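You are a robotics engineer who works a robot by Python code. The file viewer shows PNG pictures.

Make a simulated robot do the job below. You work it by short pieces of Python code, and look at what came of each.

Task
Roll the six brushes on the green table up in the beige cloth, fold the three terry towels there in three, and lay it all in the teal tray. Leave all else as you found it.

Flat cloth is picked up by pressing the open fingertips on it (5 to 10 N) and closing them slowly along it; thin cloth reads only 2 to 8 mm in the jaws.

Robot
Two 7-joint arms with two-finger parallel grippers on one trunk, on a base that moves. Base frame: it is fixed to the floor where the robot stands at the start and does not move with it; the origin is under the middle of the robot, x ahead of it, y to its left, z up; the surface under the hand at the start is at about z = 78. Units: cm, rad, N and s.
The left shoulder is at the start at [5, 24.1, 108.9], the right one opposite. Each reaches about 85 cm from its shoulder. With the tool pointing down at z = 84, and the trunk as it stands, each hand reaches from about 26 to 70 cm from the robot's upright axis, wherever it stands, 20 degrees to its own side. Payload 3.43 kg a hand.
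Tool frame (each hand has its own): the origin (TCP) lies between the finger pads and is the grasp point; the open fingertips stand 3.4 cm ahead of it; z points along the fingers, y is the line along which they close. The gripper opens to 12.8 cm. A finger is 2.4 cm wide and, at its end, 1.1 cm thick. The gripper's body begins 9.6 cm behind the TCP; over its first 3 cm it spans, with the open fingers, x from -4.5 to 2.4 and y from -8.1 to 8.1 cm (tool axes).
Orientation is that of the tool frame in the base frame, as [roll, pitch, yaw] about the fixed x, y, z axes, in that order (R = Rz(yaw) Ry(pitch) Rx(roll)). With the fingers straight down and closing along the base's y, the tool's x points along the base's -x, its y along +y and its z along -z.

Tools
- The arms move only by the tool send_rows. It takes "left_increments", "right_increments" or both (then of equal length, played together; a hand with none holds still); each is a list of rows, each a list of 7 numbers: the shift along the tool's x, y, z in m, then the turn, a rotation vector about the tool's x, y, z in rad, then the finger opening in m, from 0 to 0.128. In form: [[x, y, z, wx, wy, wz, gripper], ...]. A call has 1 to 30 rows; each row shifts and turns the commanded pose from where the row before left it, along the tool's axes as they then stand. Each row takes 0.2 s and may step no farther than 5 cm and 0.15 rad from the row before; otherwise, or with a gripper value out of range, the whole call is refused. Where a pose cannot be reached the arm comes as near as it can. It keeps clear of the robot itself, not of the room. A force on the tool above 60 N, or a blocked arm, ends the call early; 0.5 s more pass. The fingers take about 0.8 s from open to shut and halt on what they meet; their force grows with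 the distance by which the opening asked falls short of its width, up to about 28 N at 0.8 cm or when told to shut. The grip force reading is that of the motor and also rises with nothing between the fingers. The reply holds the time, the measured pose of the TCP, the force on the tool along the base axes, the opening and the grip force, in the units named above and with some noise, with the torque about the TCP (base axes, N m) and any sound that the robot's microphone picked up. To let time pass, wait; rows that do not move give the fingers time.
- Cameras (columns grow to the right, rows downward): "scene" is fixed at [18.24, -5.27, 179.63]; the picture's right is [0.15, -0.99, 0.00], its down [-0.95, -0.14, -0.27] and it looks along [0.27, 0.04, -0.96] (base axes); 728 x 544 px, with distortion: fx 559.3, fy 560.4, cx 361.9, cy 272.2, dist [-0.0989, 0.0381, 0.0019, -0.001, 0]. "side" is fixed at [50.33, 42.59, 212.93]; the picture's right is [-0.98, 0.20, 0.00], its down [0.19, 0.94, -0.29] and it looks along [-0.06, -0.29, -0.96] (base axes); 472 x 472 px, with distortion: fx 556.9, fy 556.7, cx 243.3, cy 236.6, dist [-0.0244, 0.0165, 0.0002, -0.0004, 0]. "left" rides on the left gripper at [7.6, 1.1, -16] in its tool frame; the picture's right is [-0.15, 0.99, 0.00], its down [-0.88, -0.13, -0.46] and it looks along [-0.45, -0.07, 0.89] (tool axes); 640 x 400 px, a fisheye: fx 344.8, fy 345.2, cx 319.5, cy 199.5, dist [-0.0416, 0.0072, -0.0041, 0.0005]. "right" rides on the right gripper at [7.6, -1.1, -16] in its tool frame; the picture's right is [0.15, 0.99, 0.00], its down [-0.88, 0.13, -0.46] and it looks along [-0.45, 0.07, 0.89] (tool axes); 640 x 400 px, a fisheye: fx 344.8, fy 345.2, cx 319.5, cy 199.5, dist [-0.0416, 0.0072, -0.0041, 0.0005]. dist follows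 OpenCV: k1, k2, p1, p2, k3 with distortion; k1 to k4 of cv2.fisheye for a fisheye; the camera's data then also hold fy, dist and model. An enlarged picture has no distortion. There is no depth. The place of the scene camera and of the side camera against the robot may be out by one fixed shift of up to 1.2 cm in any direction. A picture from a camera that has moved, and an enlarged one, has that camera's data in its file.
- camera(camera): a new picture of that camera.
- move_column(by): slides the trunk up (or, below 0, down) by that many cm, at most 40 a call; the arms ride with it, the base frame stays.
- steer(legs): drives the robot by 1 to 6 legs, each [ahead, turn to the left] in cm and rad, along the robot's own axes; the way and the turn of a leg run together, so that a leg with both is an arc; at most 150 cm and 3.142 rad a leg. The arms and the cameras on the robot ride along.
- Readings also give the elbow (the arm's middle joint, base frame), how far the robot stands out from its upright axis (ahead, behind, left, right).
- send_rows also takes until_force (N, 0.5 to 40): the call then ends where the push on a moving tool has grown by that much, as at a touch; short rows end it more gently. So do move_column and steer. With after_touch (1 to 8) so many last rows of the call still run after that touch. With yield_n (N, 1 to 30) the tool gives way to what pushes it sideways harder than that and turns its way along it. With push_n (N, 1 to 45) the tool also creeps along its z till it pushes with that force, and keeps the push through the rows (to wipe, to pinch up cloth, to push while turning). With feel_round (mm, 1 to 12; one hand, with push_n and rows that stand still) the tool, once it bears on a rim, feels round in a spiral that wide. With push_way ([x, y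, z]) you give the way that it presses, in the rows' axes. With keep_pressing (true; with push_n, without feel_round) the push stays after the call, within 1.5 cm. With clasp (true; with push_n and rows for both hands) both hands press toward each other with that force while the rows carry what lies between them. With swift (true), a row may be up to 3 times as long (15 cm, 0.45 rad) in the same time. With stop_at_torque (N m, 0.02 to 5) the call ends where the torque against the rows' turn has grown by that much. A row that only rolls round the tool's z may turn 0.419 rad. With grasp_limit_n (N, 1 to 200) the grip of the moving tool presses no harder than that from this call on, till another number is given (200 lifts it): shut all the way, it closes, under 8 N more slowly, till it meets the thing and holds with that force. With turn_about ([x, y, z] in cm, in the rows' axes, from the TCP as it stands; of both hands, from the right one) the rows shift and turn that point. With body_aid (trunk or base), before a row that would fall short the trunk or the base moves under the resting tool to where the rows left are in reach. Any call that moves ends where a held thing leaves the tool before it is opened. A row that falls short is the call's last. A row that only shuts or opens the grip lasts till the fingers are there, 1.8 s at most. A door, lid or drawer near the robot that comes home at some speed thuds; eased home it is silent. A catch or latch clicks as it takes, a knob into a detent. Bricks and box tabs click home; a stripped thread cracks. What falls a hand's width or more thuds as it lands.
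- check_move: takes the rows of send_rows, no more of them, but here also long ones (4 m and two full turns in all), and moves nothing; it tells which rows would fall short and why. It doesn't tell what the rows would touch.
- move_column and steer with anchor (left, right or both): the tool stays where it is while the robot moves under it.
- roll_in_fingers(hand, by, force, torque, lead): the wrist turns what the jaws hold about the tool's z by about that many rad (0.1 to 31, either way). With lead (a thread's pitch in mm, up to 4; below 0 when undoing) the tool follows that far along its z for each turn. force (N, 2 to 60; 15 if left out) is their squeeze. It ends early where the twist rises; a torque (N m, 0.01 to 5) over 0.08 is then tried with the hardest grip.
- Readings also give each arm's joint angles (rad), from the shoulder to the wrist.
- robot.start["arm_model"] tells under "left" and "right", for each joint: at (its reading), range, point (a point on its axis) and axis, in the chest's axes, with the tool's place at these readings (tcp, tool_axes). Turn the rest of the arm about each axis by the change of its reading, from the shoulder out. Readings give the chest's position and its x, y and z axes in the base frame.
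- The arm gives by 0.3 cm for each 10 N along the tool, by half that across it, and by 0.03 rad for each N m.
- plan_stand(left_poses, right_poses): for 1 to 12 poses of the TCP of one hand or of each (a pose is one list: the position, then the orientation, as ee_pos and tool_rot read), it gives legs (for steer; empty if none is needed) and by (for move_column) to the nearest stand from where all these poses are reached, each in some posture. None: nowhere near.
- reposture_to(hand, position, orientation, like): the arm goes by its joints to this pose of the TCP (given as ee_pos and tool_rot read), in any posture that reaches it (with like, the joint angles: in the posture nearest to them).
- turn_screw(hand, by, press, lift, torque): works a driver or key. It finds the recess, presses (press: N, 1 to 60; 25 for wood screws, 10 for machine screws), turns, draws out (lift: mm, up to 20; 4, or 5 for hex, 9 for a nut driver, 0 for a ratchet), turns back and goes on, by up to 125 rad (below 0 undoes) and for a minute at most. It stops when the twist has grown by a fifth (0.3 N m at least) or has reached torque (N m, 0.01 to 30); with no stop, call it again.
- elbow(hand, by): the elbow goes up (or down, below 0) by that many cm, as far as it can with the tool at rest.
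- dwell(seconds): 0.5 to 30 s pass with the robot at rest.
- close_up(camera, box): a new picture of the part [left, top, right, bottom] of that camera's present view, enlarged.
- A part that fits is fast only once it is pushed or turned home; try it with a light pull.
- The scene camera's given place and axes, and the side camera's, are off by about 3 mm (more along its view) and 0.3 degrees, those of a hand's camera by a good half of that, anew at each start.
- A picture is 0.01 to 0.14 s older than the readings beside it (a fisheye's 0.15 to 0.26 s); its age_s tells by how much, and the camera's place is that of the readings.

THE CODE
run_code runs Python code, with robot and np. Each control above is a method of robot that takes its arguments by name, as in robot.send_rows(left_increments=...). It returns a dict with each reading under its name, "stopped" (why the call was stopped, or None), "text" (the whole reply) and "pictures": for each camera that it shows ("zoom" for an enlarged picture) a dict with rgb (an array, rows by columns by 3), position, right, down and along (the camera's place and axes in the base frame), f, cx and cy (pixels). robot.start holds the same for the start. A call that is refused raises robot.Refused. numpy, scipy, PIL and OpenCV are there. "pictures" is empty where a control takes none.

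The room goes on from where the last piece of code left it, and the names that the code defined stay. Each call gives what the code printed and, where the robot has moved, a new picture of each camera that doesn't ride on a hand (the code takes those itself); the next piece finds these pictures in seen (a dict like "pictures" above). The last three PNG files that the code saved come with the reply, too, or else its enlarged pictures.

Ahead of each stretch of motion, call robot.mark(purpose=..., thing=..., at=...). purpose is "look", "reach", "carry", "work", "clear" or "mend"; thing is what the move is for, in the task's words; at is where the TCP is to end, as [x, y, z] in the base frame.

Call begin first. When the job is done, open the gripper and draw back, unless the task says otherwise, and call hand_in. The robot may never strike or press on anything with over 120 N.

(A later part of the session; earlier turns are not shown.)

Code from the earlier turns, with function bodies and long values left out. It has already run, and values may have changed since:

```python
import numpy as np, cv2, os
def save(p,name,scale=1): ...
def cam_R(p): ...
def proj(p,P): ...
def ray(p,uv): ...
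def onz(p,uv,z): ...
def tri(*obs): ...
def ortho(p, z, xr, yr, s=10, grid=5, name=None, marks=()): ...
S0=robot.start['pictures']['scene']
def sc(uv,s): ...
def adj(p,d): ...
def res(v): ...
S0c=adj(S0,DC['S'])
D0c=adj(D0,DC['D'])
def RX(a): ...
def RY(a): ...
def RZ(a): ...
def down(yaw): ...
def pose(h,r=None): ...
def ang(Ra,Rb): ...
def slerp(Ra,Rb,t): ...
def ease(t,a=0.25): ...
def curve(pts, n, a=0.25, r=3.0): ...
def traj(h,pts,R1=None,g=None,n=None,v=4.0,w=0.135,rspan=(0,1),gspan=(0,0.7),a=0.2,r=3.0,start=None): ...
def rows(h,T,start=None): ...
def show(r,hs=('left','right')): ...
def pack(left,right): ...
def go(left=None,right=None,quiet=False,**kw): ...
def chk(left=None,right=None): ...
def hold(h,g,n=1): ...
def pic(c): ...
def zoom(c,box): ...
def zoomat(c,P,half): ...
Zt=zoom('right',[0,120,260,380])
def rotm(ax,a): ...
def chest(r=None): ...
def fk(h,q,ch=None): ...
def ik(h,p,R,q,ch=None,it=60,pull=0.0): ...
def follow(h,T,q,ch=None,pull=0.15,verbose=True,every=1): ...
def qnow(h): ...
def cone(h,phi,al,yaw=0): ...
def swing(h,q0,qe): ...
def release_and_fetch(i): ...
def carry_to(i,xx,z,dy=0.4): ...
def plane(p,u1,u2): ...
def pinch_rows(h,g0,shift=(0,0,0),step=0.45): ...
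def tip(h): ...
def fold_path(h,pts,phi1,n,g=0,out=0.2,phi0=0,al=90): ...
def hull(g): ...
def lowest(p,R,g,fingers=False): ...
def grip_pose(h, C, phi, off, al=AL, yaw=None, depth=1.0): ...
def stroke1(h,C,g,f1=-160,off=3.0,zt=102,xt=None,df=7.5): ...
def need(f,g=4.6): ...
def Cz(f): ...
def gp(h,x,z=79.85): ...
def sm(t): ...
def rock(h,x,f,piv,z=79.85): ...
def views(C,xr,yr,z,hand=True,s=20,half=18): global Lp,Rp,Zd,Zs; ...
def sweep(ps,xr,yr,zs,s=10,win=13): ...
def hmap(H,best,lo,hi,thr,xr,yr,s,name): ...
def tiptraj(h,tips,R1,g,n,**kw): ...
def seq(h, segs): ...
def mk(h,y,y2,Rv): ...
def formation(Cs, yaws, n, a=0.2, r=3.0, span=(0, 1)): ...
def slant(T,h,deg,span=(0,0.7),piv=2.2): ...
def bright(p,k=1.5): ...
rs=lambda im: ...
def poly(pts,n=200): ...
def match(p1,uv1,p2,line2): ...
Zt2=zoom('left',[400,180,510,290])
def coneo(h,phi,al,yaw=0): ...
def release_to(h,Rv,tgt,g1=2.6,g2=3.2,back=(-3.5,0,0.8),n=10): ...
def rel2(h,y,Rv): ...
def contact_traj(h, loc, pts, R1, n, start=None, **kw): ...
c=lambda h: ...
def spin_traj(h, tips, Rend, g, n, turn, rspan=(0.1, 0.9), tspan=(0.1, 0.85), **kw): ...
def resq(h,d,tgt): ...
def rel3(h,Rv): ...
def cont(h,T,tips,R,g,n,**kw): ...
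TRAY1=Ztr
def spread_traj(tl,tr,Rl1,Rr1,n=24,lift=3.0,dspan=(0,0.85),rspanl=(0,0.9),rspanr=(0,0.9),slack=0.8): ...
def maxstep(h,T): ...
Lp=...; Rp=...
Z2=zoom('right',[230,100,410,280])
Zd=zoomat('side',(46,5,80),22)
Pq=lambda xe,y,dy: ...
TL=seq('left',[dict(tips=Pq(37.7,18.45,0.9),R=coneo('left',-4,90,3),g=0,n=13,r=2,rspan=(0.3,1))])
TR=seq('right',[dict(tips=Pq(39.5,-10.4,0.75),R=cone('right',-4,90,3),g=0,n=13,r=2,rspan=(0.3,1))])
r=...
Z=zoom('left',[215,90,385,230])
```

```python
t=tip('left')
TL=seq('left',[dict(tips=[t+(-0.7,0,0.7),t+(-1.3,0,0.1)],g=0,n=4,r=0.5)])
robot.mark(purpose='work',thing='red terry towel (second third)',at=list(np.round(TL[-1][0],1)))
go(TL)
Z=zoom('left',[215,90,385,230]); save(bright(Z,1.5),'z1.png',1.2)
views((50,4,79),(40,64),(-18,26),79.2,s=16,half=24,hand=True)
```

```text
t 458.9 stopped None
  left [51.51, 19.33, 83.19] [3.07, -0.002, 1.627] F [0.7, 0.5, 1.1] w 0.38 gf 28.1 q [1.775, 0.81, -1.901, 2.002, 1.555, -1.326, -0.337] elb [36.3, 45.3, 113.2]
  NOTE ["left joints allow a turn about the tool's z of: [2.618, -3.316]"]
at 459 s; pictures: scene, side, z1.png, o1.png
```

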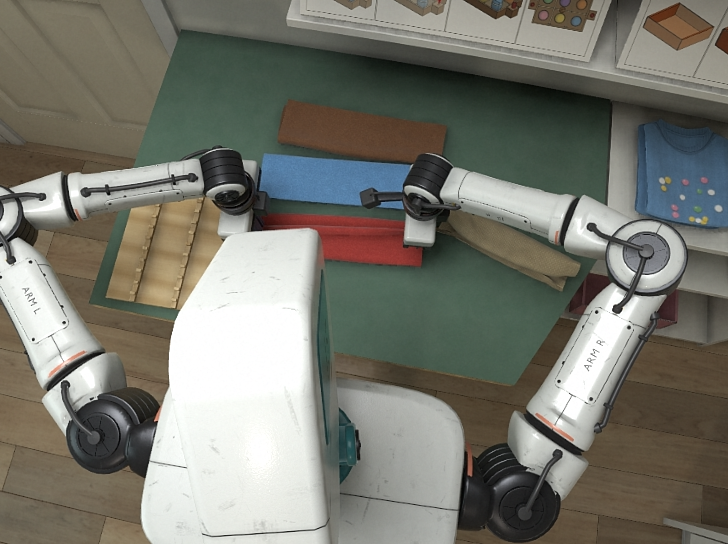

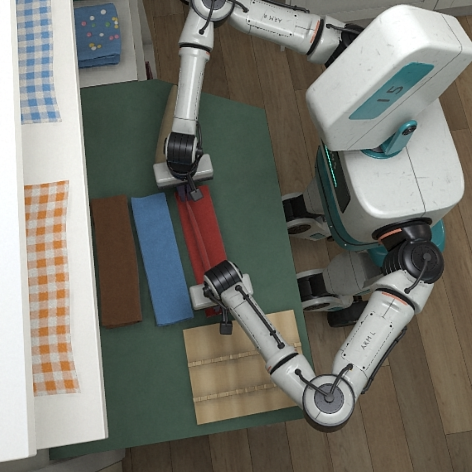

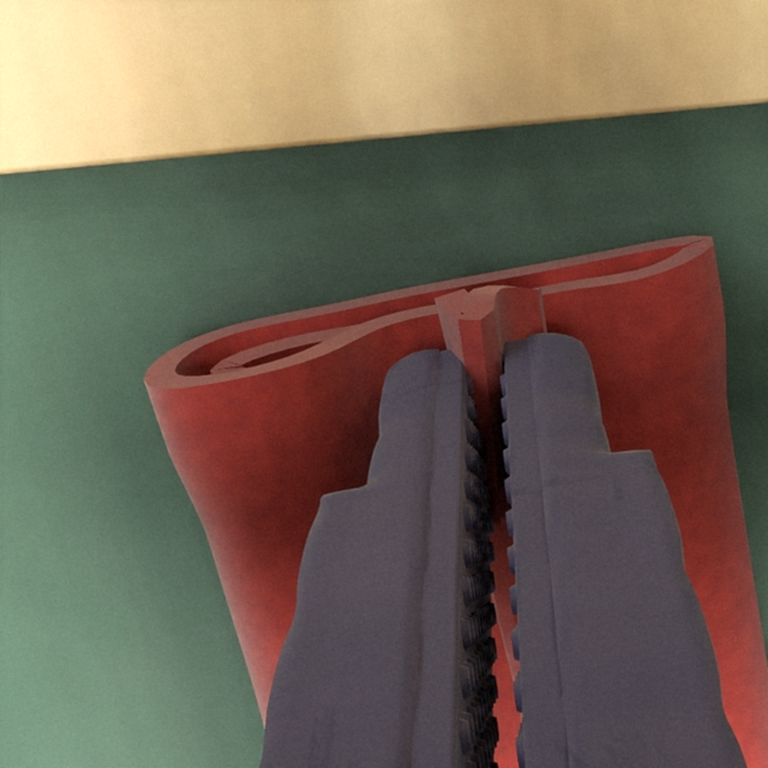

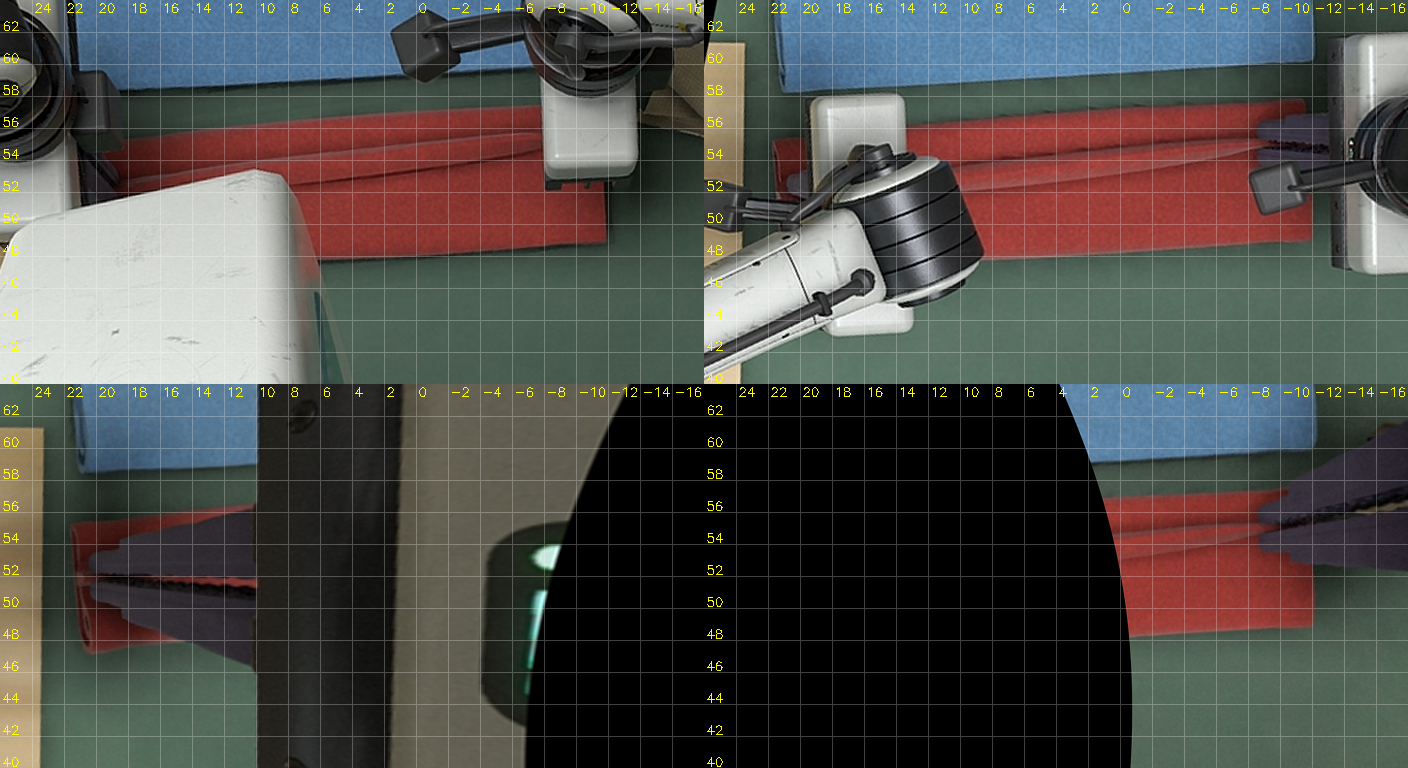

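```python
print(robot.start['text'])
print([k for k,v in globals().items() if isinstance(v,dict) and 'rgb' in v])
save(bright(TRAY1,1.3),'a.png',1.5); save(bright(Zt2,1.3),'b.png',1.2); save(bright(Zt,1.3),'c.png',1.2)
for P in (TRAY1,Zt2,Zt): print(np.round(P['position'],1),np.round(P['along'],2))
```

```text
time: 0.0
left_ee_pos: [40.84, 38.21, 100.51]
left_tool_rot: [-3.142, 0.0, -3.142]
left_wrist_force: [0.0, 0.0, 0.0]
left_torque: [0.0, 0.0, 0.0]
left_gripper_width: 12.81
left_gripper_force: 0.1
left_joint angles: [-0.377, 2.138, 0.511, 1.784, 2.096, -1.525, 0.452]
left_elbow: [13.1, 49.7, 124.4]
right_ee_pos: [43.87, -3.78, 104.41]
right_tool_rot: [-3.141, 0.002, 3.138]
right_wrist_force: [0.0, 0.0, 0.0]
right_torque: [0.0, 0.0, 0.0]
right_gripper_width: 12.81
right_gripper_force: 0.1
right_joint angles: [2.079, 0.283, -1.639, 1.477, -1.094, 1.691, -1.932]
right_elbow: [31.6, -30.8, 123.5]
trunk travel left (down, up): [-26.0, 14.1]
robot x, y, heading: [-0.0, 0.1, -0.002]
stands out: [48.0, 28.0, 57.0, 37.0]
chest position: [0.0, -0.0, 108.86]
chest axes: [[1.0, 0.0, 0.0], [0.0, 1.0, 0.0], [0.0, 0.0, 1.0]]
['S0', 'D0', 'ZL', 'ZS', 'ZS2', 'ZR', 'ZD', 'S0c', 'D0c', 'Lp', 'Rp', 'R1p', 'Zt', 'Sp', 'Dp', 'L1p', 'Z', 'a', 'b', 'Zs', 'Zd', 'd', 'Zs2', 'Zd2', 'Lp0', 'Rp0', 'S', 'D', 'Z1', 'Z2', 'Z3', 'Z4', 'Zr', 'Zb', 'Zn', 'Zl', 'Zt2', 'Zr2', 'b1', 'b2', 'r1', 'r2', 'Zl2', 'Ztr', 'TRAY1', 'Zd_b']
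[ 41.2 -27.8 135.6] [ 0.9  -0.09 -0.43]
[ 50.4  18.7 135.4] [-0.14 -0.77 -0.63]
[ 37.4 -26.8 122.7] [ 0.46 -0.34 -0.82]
at 459 s; pictures: a.png, b.png, c.png
```

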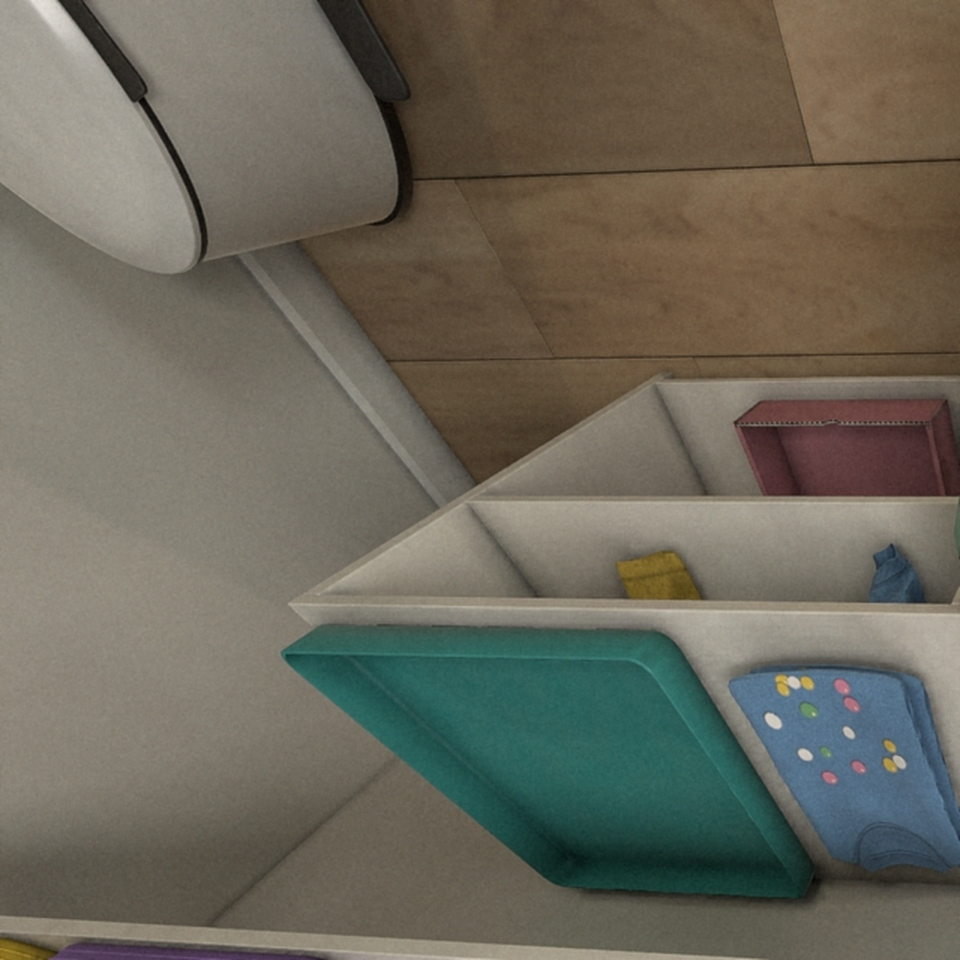

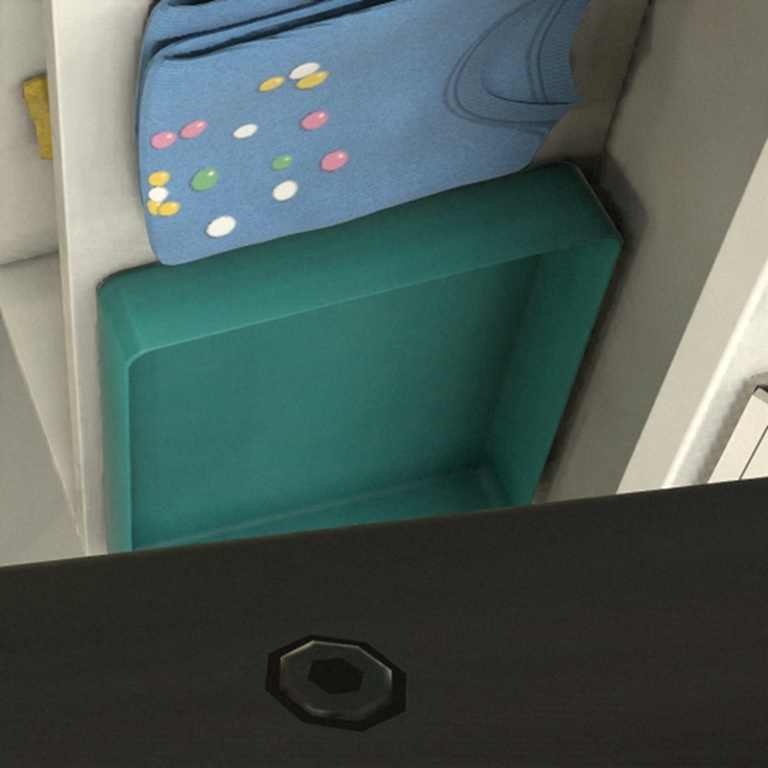

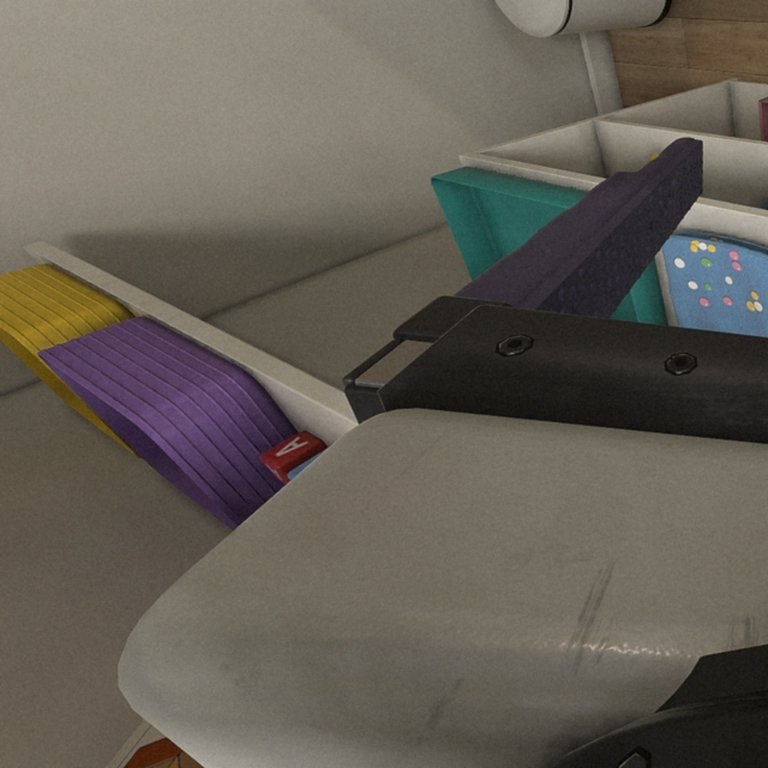

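```python
names=['S0c','D0c','R1p','L1p','Lp0','Rp0','Sp','Dp']
for n in names:
    P=globals()[n]; print(n,np.round(P['position'],1),np.round(P['along'],2),P['rgb'].shape)
Sn=pic('scene'); Dn=pic('side')
xr,yr=(-70,80),(-170,50)
im=np.vstack([np.hstack([ortho(S0c,0,xr,yr,s=3.5,grid=20),ortho(D0c,0,xr,yr,s=3.5,grid=20)]),np.hstack([ortho(Sn,0,xr,yr,s=3.5,grid=20),ortho(Dn,0,xr,yr,s=3.5,grid=20)])])
save(im,'o1.png')
```

```text
S0c [ 18.3  -5.4 178.9] [ 0.27  0.04 -0.96] (544, 728, 3)
D0c [ 50.3  43.2 212.6] [-0.05 -0.28 -0.96] (472, 472, 3)
R1p [ 37.4 -26.8 122.7] [ 0.46 -0.34 -0.82] (400, 640, 3)
L1p [ 35.8  27.4 103.5] [ 0.07  0.45 -0.89] (400, 640, 3)
Lp0 [53.1  4.9 97.8] [ 0.07  0.45 -0.89] (400, 640, 3)
Rp0 [54.  -4.3 97.8] [ 0.07 -0.45 -0.89] (400, 640, 3)
Sp [ 18.3  -5.4 178.9] [ 0.27  0.04 -0.96] (544, 728, 3)
Dp [ 50.3  43.2 212.6] [-0.05 -0.28 -0.96] (472, 472, 3)
at 459 s; pictures: o1.png
```

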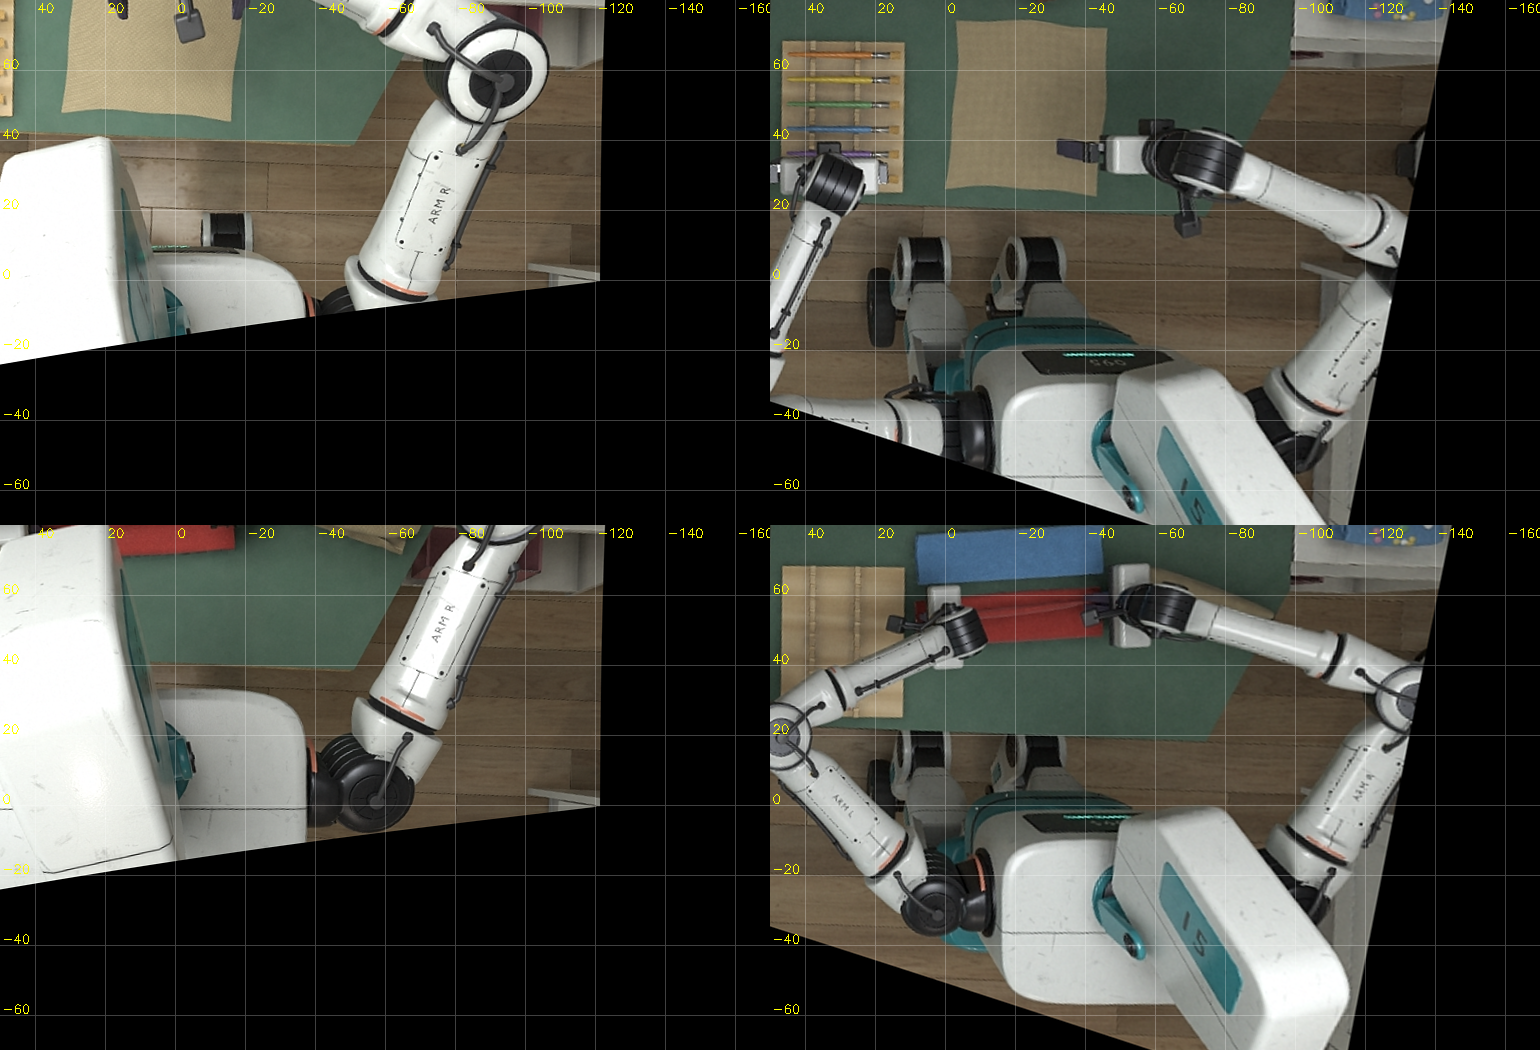

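```python
from scipy.spatial.transform import Rotation as Rot
Lnow=pic('left'); pn,Rn=pose('left')
def fake(p,R):
    Q=R@Rn.T; d=dict(Lnow); d['position']=p+Q@(np.array(Lnow['position'])-pn)
    for k in ('right','down','along'): d[k]=Q@np.array(Lnow[k])
    return d
R1_=coneo('left',0,28,-4); F1=fake(np.array([52.908,-24.232,109.937])-3.4*R1_[:,2],R1_)
F2=fake(np.array([52.87,-18.45,96.15]),Rot.from_euler('xyz',[-3.14,1.185,1.192]).as_matrix())
s_=1.5
print('top corner',tri((F1,(287/s_,213/s_)),(F2,(431/s_,225/s_))))
for z in (86,88,90): print(z,onz(F1,(287/s_,213/s_),z),onz(F1,(374/s_,252/s_),z),onz(F1,(0,310/s_),z))
print('handle ends',tri((F1,(198/s_,203/s_)),(F2,(336/s_,214/s_))),tri((F1,(139/s_,217/s_)),(F2,(277/s_,225/s_))))
print('handle ends',tri((F1,(203/s_,57/s_)),(F2,(327/s_,99/s_))),tri((F1,(146/s_,80/s_)),(F2,(272/s_,115/s_))))
Za=zoom('scene',[640,470,728,544]); save(bright(Za,1.3),'a.png')
Zb_=zoom('side',[250,0,472,110]); save(bright(Zb_,1.3),'b.png',2)
save(S0,'c.png',1.5)
```

```text
top corner (array([  5.05, -98.96,  87.04]), array([0.4, 0.4]))
86 [   2.44849459 -102.99648903   86.        ] [  -5.70559854 -184.78722668   86.        ] [-178.59835287 -124.76708054   86.        ]
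88 [  6.47372158 -95.45796236  88.        ] [  -1.06110477 -171.03706048   88.        ] [-160.82343017 -115.57517513   88.        ]
90 [ 10.49894857 -87.91943569  90.        ] [   3.583389   -157.28689428   90.        ] [-143.04850747 -106.38326971   90.        ]
handle ends (array([-16.23, -94.02,  80.93]), array([0.23, 0.23])) (array([-35.04, -92.61,  80.15]), array([0.3, 0.3]))
handle ends (array([  7.93, -64.69,  66.08]), array([0.6, 0.6])) (array([ -7.99, -67.06,  63.43]), array([0.68, 0.68]))
at 459 s; pictures: a.png, b.png, c.png
```

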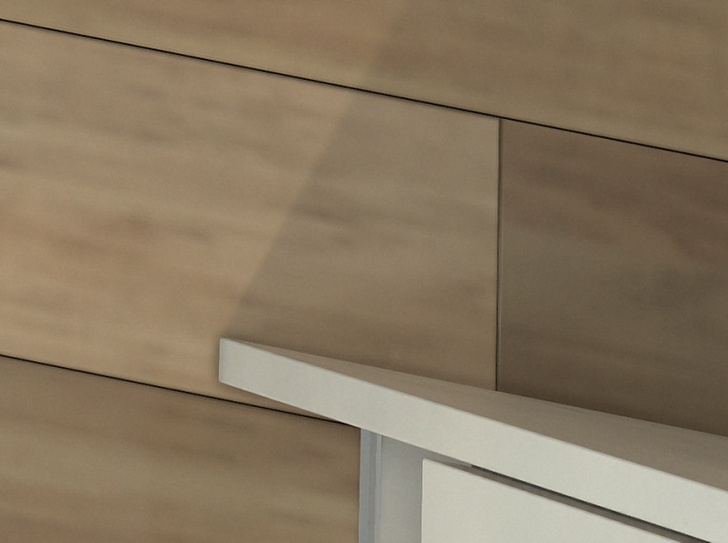

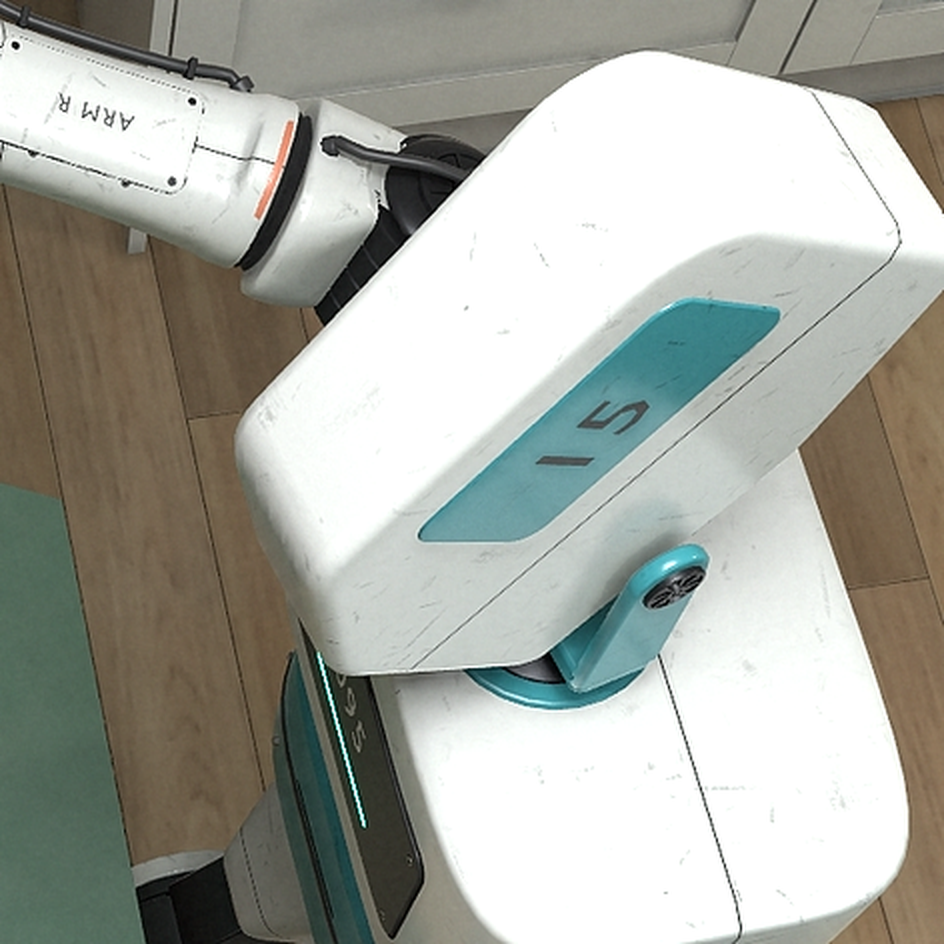

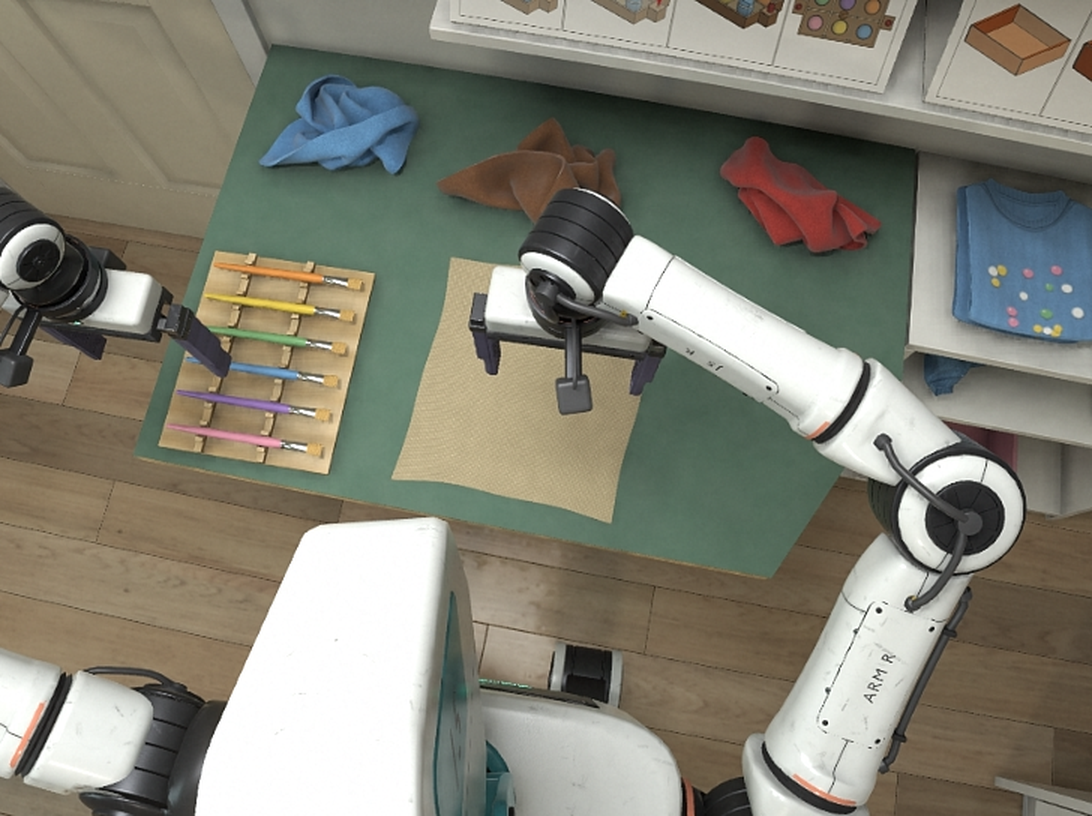

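```python
def Rend(h,phi,tilt,yaw=0): return RZ(yaw)@RX(-tilt if h=='left' else tilt)@RY(phi)@down(0)
TL=rel3('left',coneo('left',-14,90,3)); TR=rel3('right',cone('right',-14,90,3))
TL=cont('left',TL,[(52.5,19.4,85.5),(51.4,19.4,84.5)],Rend('left',-22,8,3),4.2,15,r=1.0,a=0.15)
TR=cont('right',TR,[(54.3,-9.4,85.5),(53.2,-9.3,84.5)],Rend('right',-22,8,3),4.2,15,r=1.0,a=0.15)
print(maxstep('left',TL),maxstep('right',TR))
follow('left',TL,qnow('left'),every=4); follow('right',TR,qnow('right'),every=4)
r=chk(TL,TR)
```

```text
(np.float64(1.11), np.float64(0.127)) (np.float64(1.11), np.float64(0.121))
0 [51.9 19.4 83.3] [ 1.68  0.84 -1.78  2.03  1.47 -1.39 -0.32] err 0.00 0.000 margin 0.49 elb [ 36.  46. 111.] wr [ 49.  19. 107.]
4 [53.4 19.4 84.6] [ 1.58  0.87 -1.64  2.09  1.31 -1.45 -0.28] err 0.00 0.000 margin 0.43 elb [ 35.  47. 109.] wr [ 48.  19. 108.]
8 [53.1 19.4 87. ] [ 1.63  0.89 -1.62  2.1   1.37 -1.46 -0.18] err 0.00 0.000 margin 0.41 elb [ 35.  47. 110.] wr [ 47.  19. 110.]
12 [52.3 19.6 87.9] [ 1.61  0.96 -1.57  2.17  1.37 -1.43  0.31] err 0.00 0.000 margin 0.35 elb [ 33.  48. 110.] wr [ 46.  21. 111.]
16 [51.2 19.7 88.4] [ 1.57  1.03 -1.52  2.26  1.33 -1.4   0.83] err 0.00 0.000 margin 0.26 elb [ 32.  50. 109.] wr [ 44.  22. 111.]
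20 [50.2 19.8 87.7] [ 1.5   1.07 -1.48  2.34  1.22 -1.39  1.35] err 0.00 0.000 margin 0.17 elb [ 30.  50. 108.] wr [ 41.  22. 109.]
21 [50.1 19.8 87.6] [ 1.49  1.07 -1.48  2.35  1.21 -1.39  1.38] err 0.00 0.000 margin 0.16 elb [ 30.  50. 108.] wr [ 41.  22. 109.]
0 [55.  -9.7 83.2] [ 1.78  0.49 -1.91  1.8  -1.55  1.26 -0.32] err 0.00 0.000 margin 0.66 elb [ 42. -37. 114.] wr [ 52. -10. 107.]
4 [56.5 -9.6 84.6] [ 1.68  0.53 -1.75  1.87 -1.76  1.35 -0.26] err 0.00 0.000 margin 0.65 elb [ 42. -38. 112.] wr [ 51. -10. 107.]
8 [56.1 -9.6 86.9] [ 1.73  0.54 -1.74  1.9  -1.72  1.38 -0.35] err 0.00 0.000 margin 0.62 elb [ 41. -38. 113.] wr [ 50. -10. 110.]
12 [54.7 -9.6 87.7] [ 1.75  0.58 -1.74  2.01 -1.78  1.36 -0.74] err 0.00 0.000 margin 0.50 elb [ 40. -40. 114.] wr [ 47. -11. 110.]
16 [53.2 -9.7 88.4] [ 1.75  0.65 -1.73  2.12 -1.83  1.34 -1.17] err 0.00 0.000 margin 0.39 elb [ 40. -41. 114.] wr [ 45. -12. 110.]
20 [52.  -9.8 87.7] [ 1.7   0.71 -1.71  2.2  -1.89  1.3  -1.59] err 0.00 0.000 margin 0.32 elb [ 39. -43. 112.] wr [ 43. -13. 109.]
21 [52.  -9.8 87.6] [ 1.69  0.71 -1.7   2.2  -1.9   1.3  -1.62] err 0.00 0.000 margin 0.31 elb [ 39. -43. 112.] wr [ 43. -13. 109.]
every row is in reach
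at 459 s; pictures: scene, side
```

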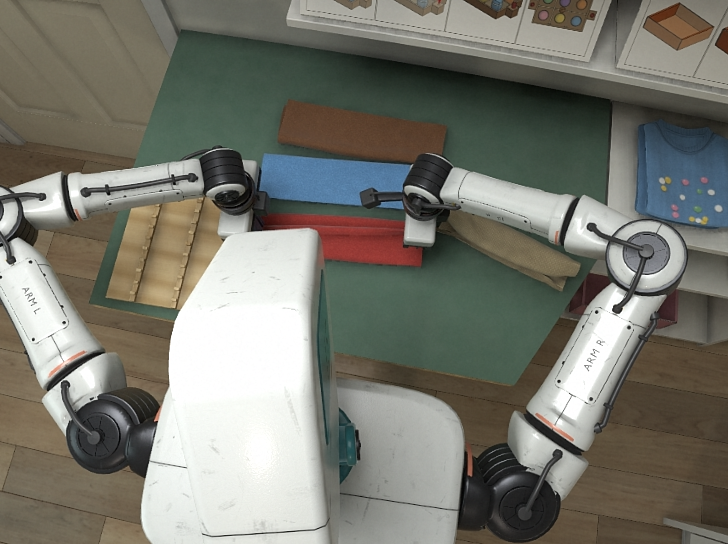

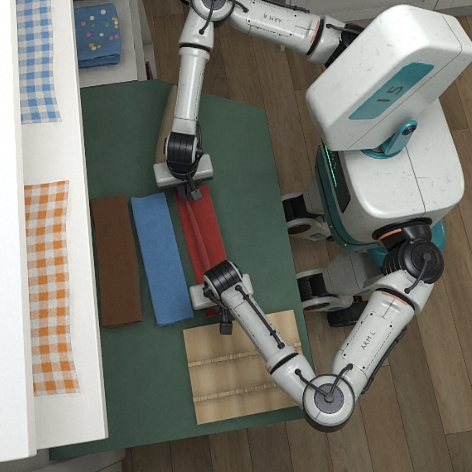

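```python
robot.mark(purpose='reach',thing='red terry towel (folded, its ends)',at=list(np.round(TL[-1][0],1)))
go(TL,TR)
views((52,4,79),(42,66),(-18,26),79.0,s=16,half=24,hand=True)
save(Zd,'zd.png',1.5)
save(np.hstack([bright(Lp,1.3),bright(Rp,1.3)]),'h.png',1.2)
```

```text
t 463.6 stopped None
  left [50.15, 19.78, 87.61] [-2.99, 0.38, -3.033] F [1.1, 0.8, 1.6] w 4.3 gf 0.1 q [1.761, 1.068, -1.78, 2.349, 1.251, -1.262, 1.421] elb [30.4, 50.3, 112.0]
  right [51.95, -9.77, 87.6] [2.999, 0.384, -3.136] F [0.6, 2.4, 1.9] w 4.34 gf 0.1 q [2.096, 0.59, -2.138, 2.201, -1.782, 0.965, -1.515] elb [37.6, -39.9, 121.8]
  NOTE ["left joints allow a turn about the tool's z of: [4.538, -1.571]", "right joints allow a turn about the tool's z of: [4.712, -1.571]"]
at 464 s; pictures: scene, side, o1.png, zd.png, h.png
```

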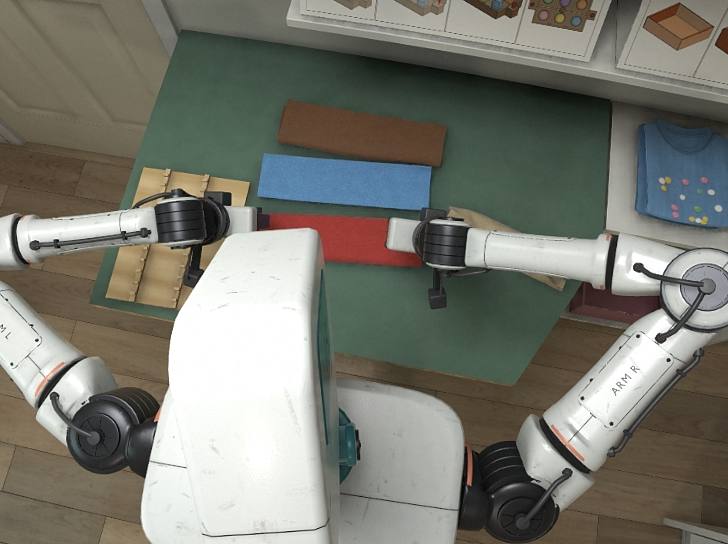

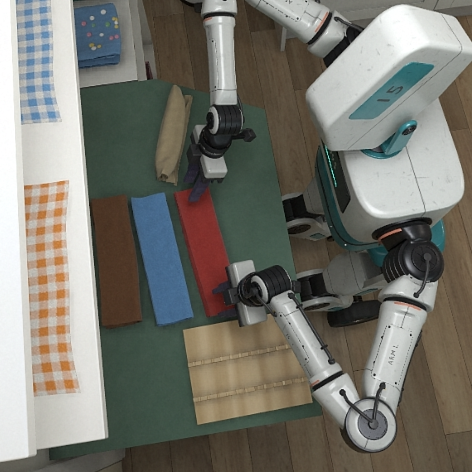

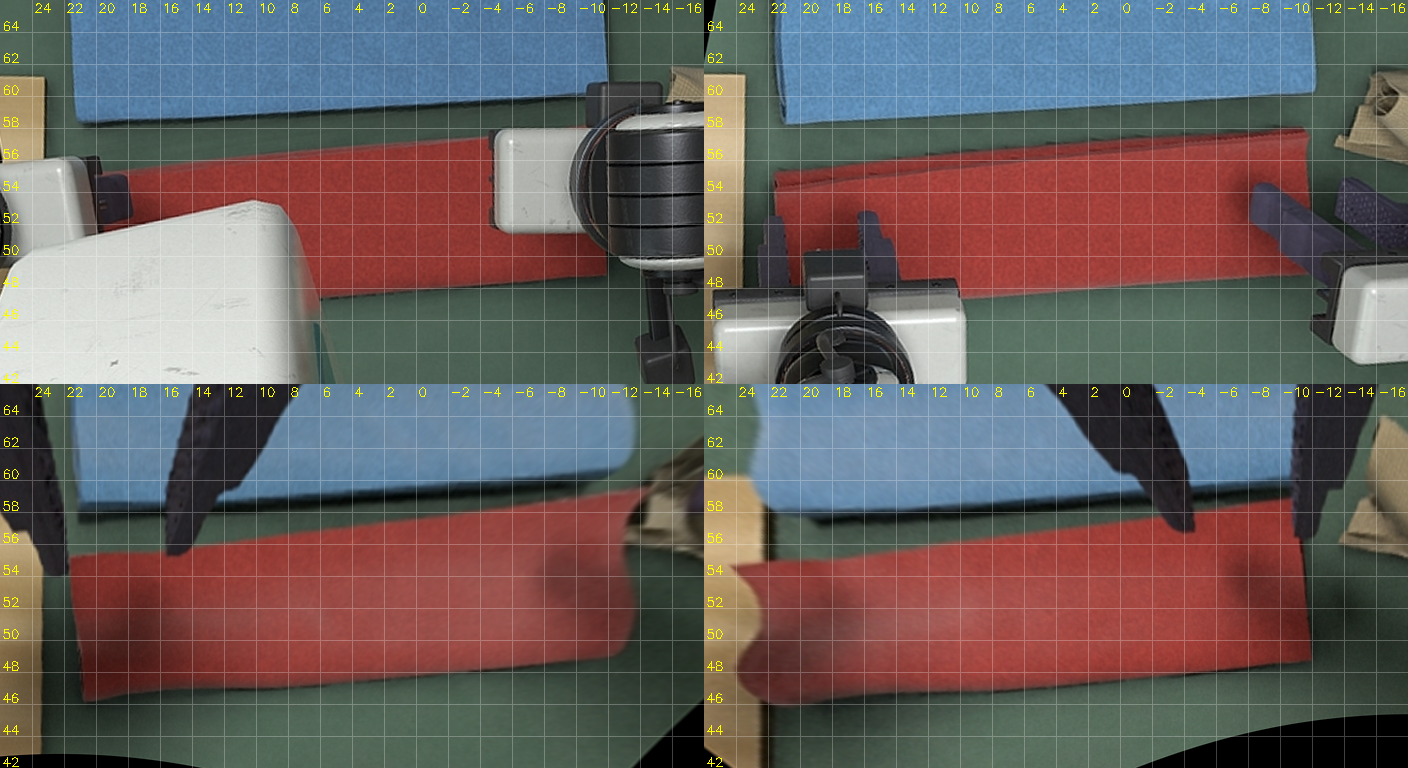

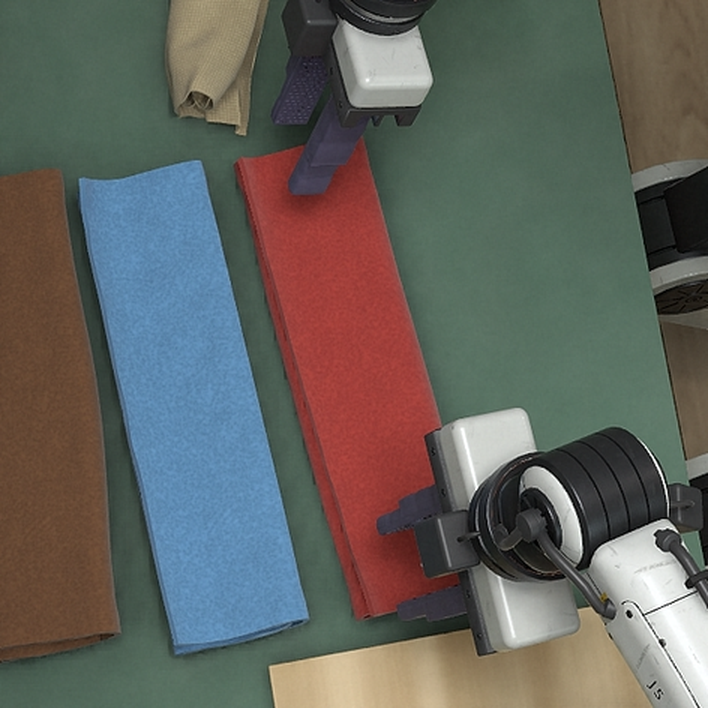

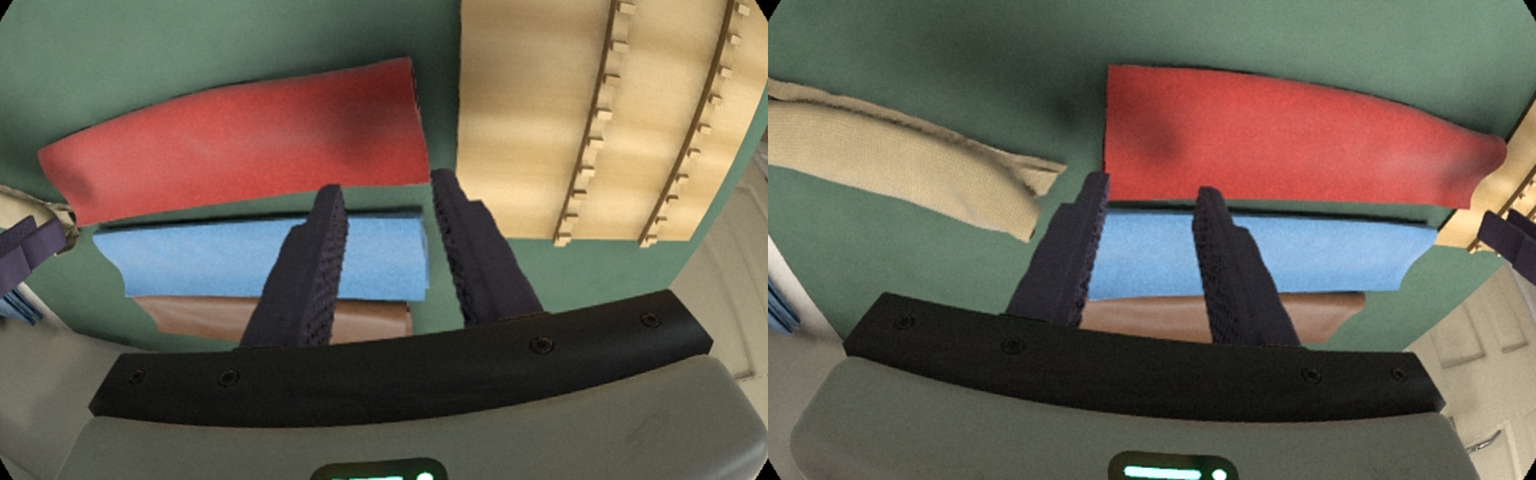

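```python
TL=seq('left',[dict(tips=[(51.2,19.55,81.5),(51.2,19.55,79.5)],g=4.2,n=5,r=1)]); TR=seq('right',[dict(tips=[(53.8,-9.55,81.5),(53.8,-9.55,79.5)],g=4.2,n=5,r=1)])
robot.mark(purpose='reach',thing='red terry towel (folded, its ends)',at=list(np.round(TL[-1][0],1)))
go(TL,TR)
Rl=pose('left')[1]; Rr=pose('right')[1]
print(Rl.T@np.array([0,0,-1]),Rr.T@np.array([0,0,-1]))
pw=Rl.T@np.array([0,0,-1.]); pw[1]=0; pw/=np.linalg.norm(pw)
go(hold('left',4.2,3),hold('right',4.2,3),push_n=7,push_way=[float(v) for v in pw])
print(tip('left'),tip('right'))
Z=zoom('left',[230,80,410,260]); Z2=zoom('right',[230,80,410,260]); save(np.hstack([bright(Z,1.4),bright(Z2,1.4)]),'z1.png')
Zd=zoomat('side',(53.8,-9.5,79),6); Zd2=zoomat('side',(51,19.5,79),6); save(np.hstack([Zd2['rgb'],Zd['rgb']]),'zd.png',1.3)
```

```text
t 465.5 stopped None
  left [49.86, 19.94, 82.67] [-2.99, 0.38, -3.037] F [0.0, 1.2, 2.8] w 4.3 gf 0.0 q [1.663, 1.059, -1.878, 2.342, 1.073, -1.175, 1.473] elb [30.8, 50.2, 110.3]
  right [52.53, -10.08, 82.69] [2.998, 0.386, -3.14] F [-0.5, 1.3, 1.6] w 3.95 gf 0.3 q [1.983, 0.56, -2.206, 2.169, -1.957, 0.913, -1.433] elb [39.3, -39.2, 119.1]
  NOTE ["left joints allow a turn about the tool's z of: [4.712, -1.571]", "right joints allow a turn about the tool's z of: [4.712, -1.745]"]
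[0.37092047 0.14024017 0.91801454] [ 0.37648575 -0.13257078  0.91688793]
t 466.6 stopped None
  left [49.84, 19.93, 82.41] [-2.99, 0.38, -3.035] F [0.1, 0.9, 2.8] w 4.3 gf 0.0 q [1.656, 1.059, -1.881, 2.34, 1.063, -1.171, 1.477] elb [30.8, 50.2, 110.2]
  right [52.52, -10.02, 82.42] [3.0, 0.387, -3.138] F [-1.6, 1.5, 4.8] w 4.23 gf 0.0 q [1.974, 0.557, -2.208, 2.168, -1.97, 0.913, -1.424] elb [39.4, -39.1, 119.0]
  NOTE ["left joints allow a turn about the tool's z of: [4.712, -1.571]", "right joints allow a turn about the tool's z of: [4.712, -1.745]"]
[51.13421682 19.55210491 79.28875055] [53.78862712 -9.53563112 79.3029546 ]
at 467 s; pictures: scene, side, z1.png, zd.png
```

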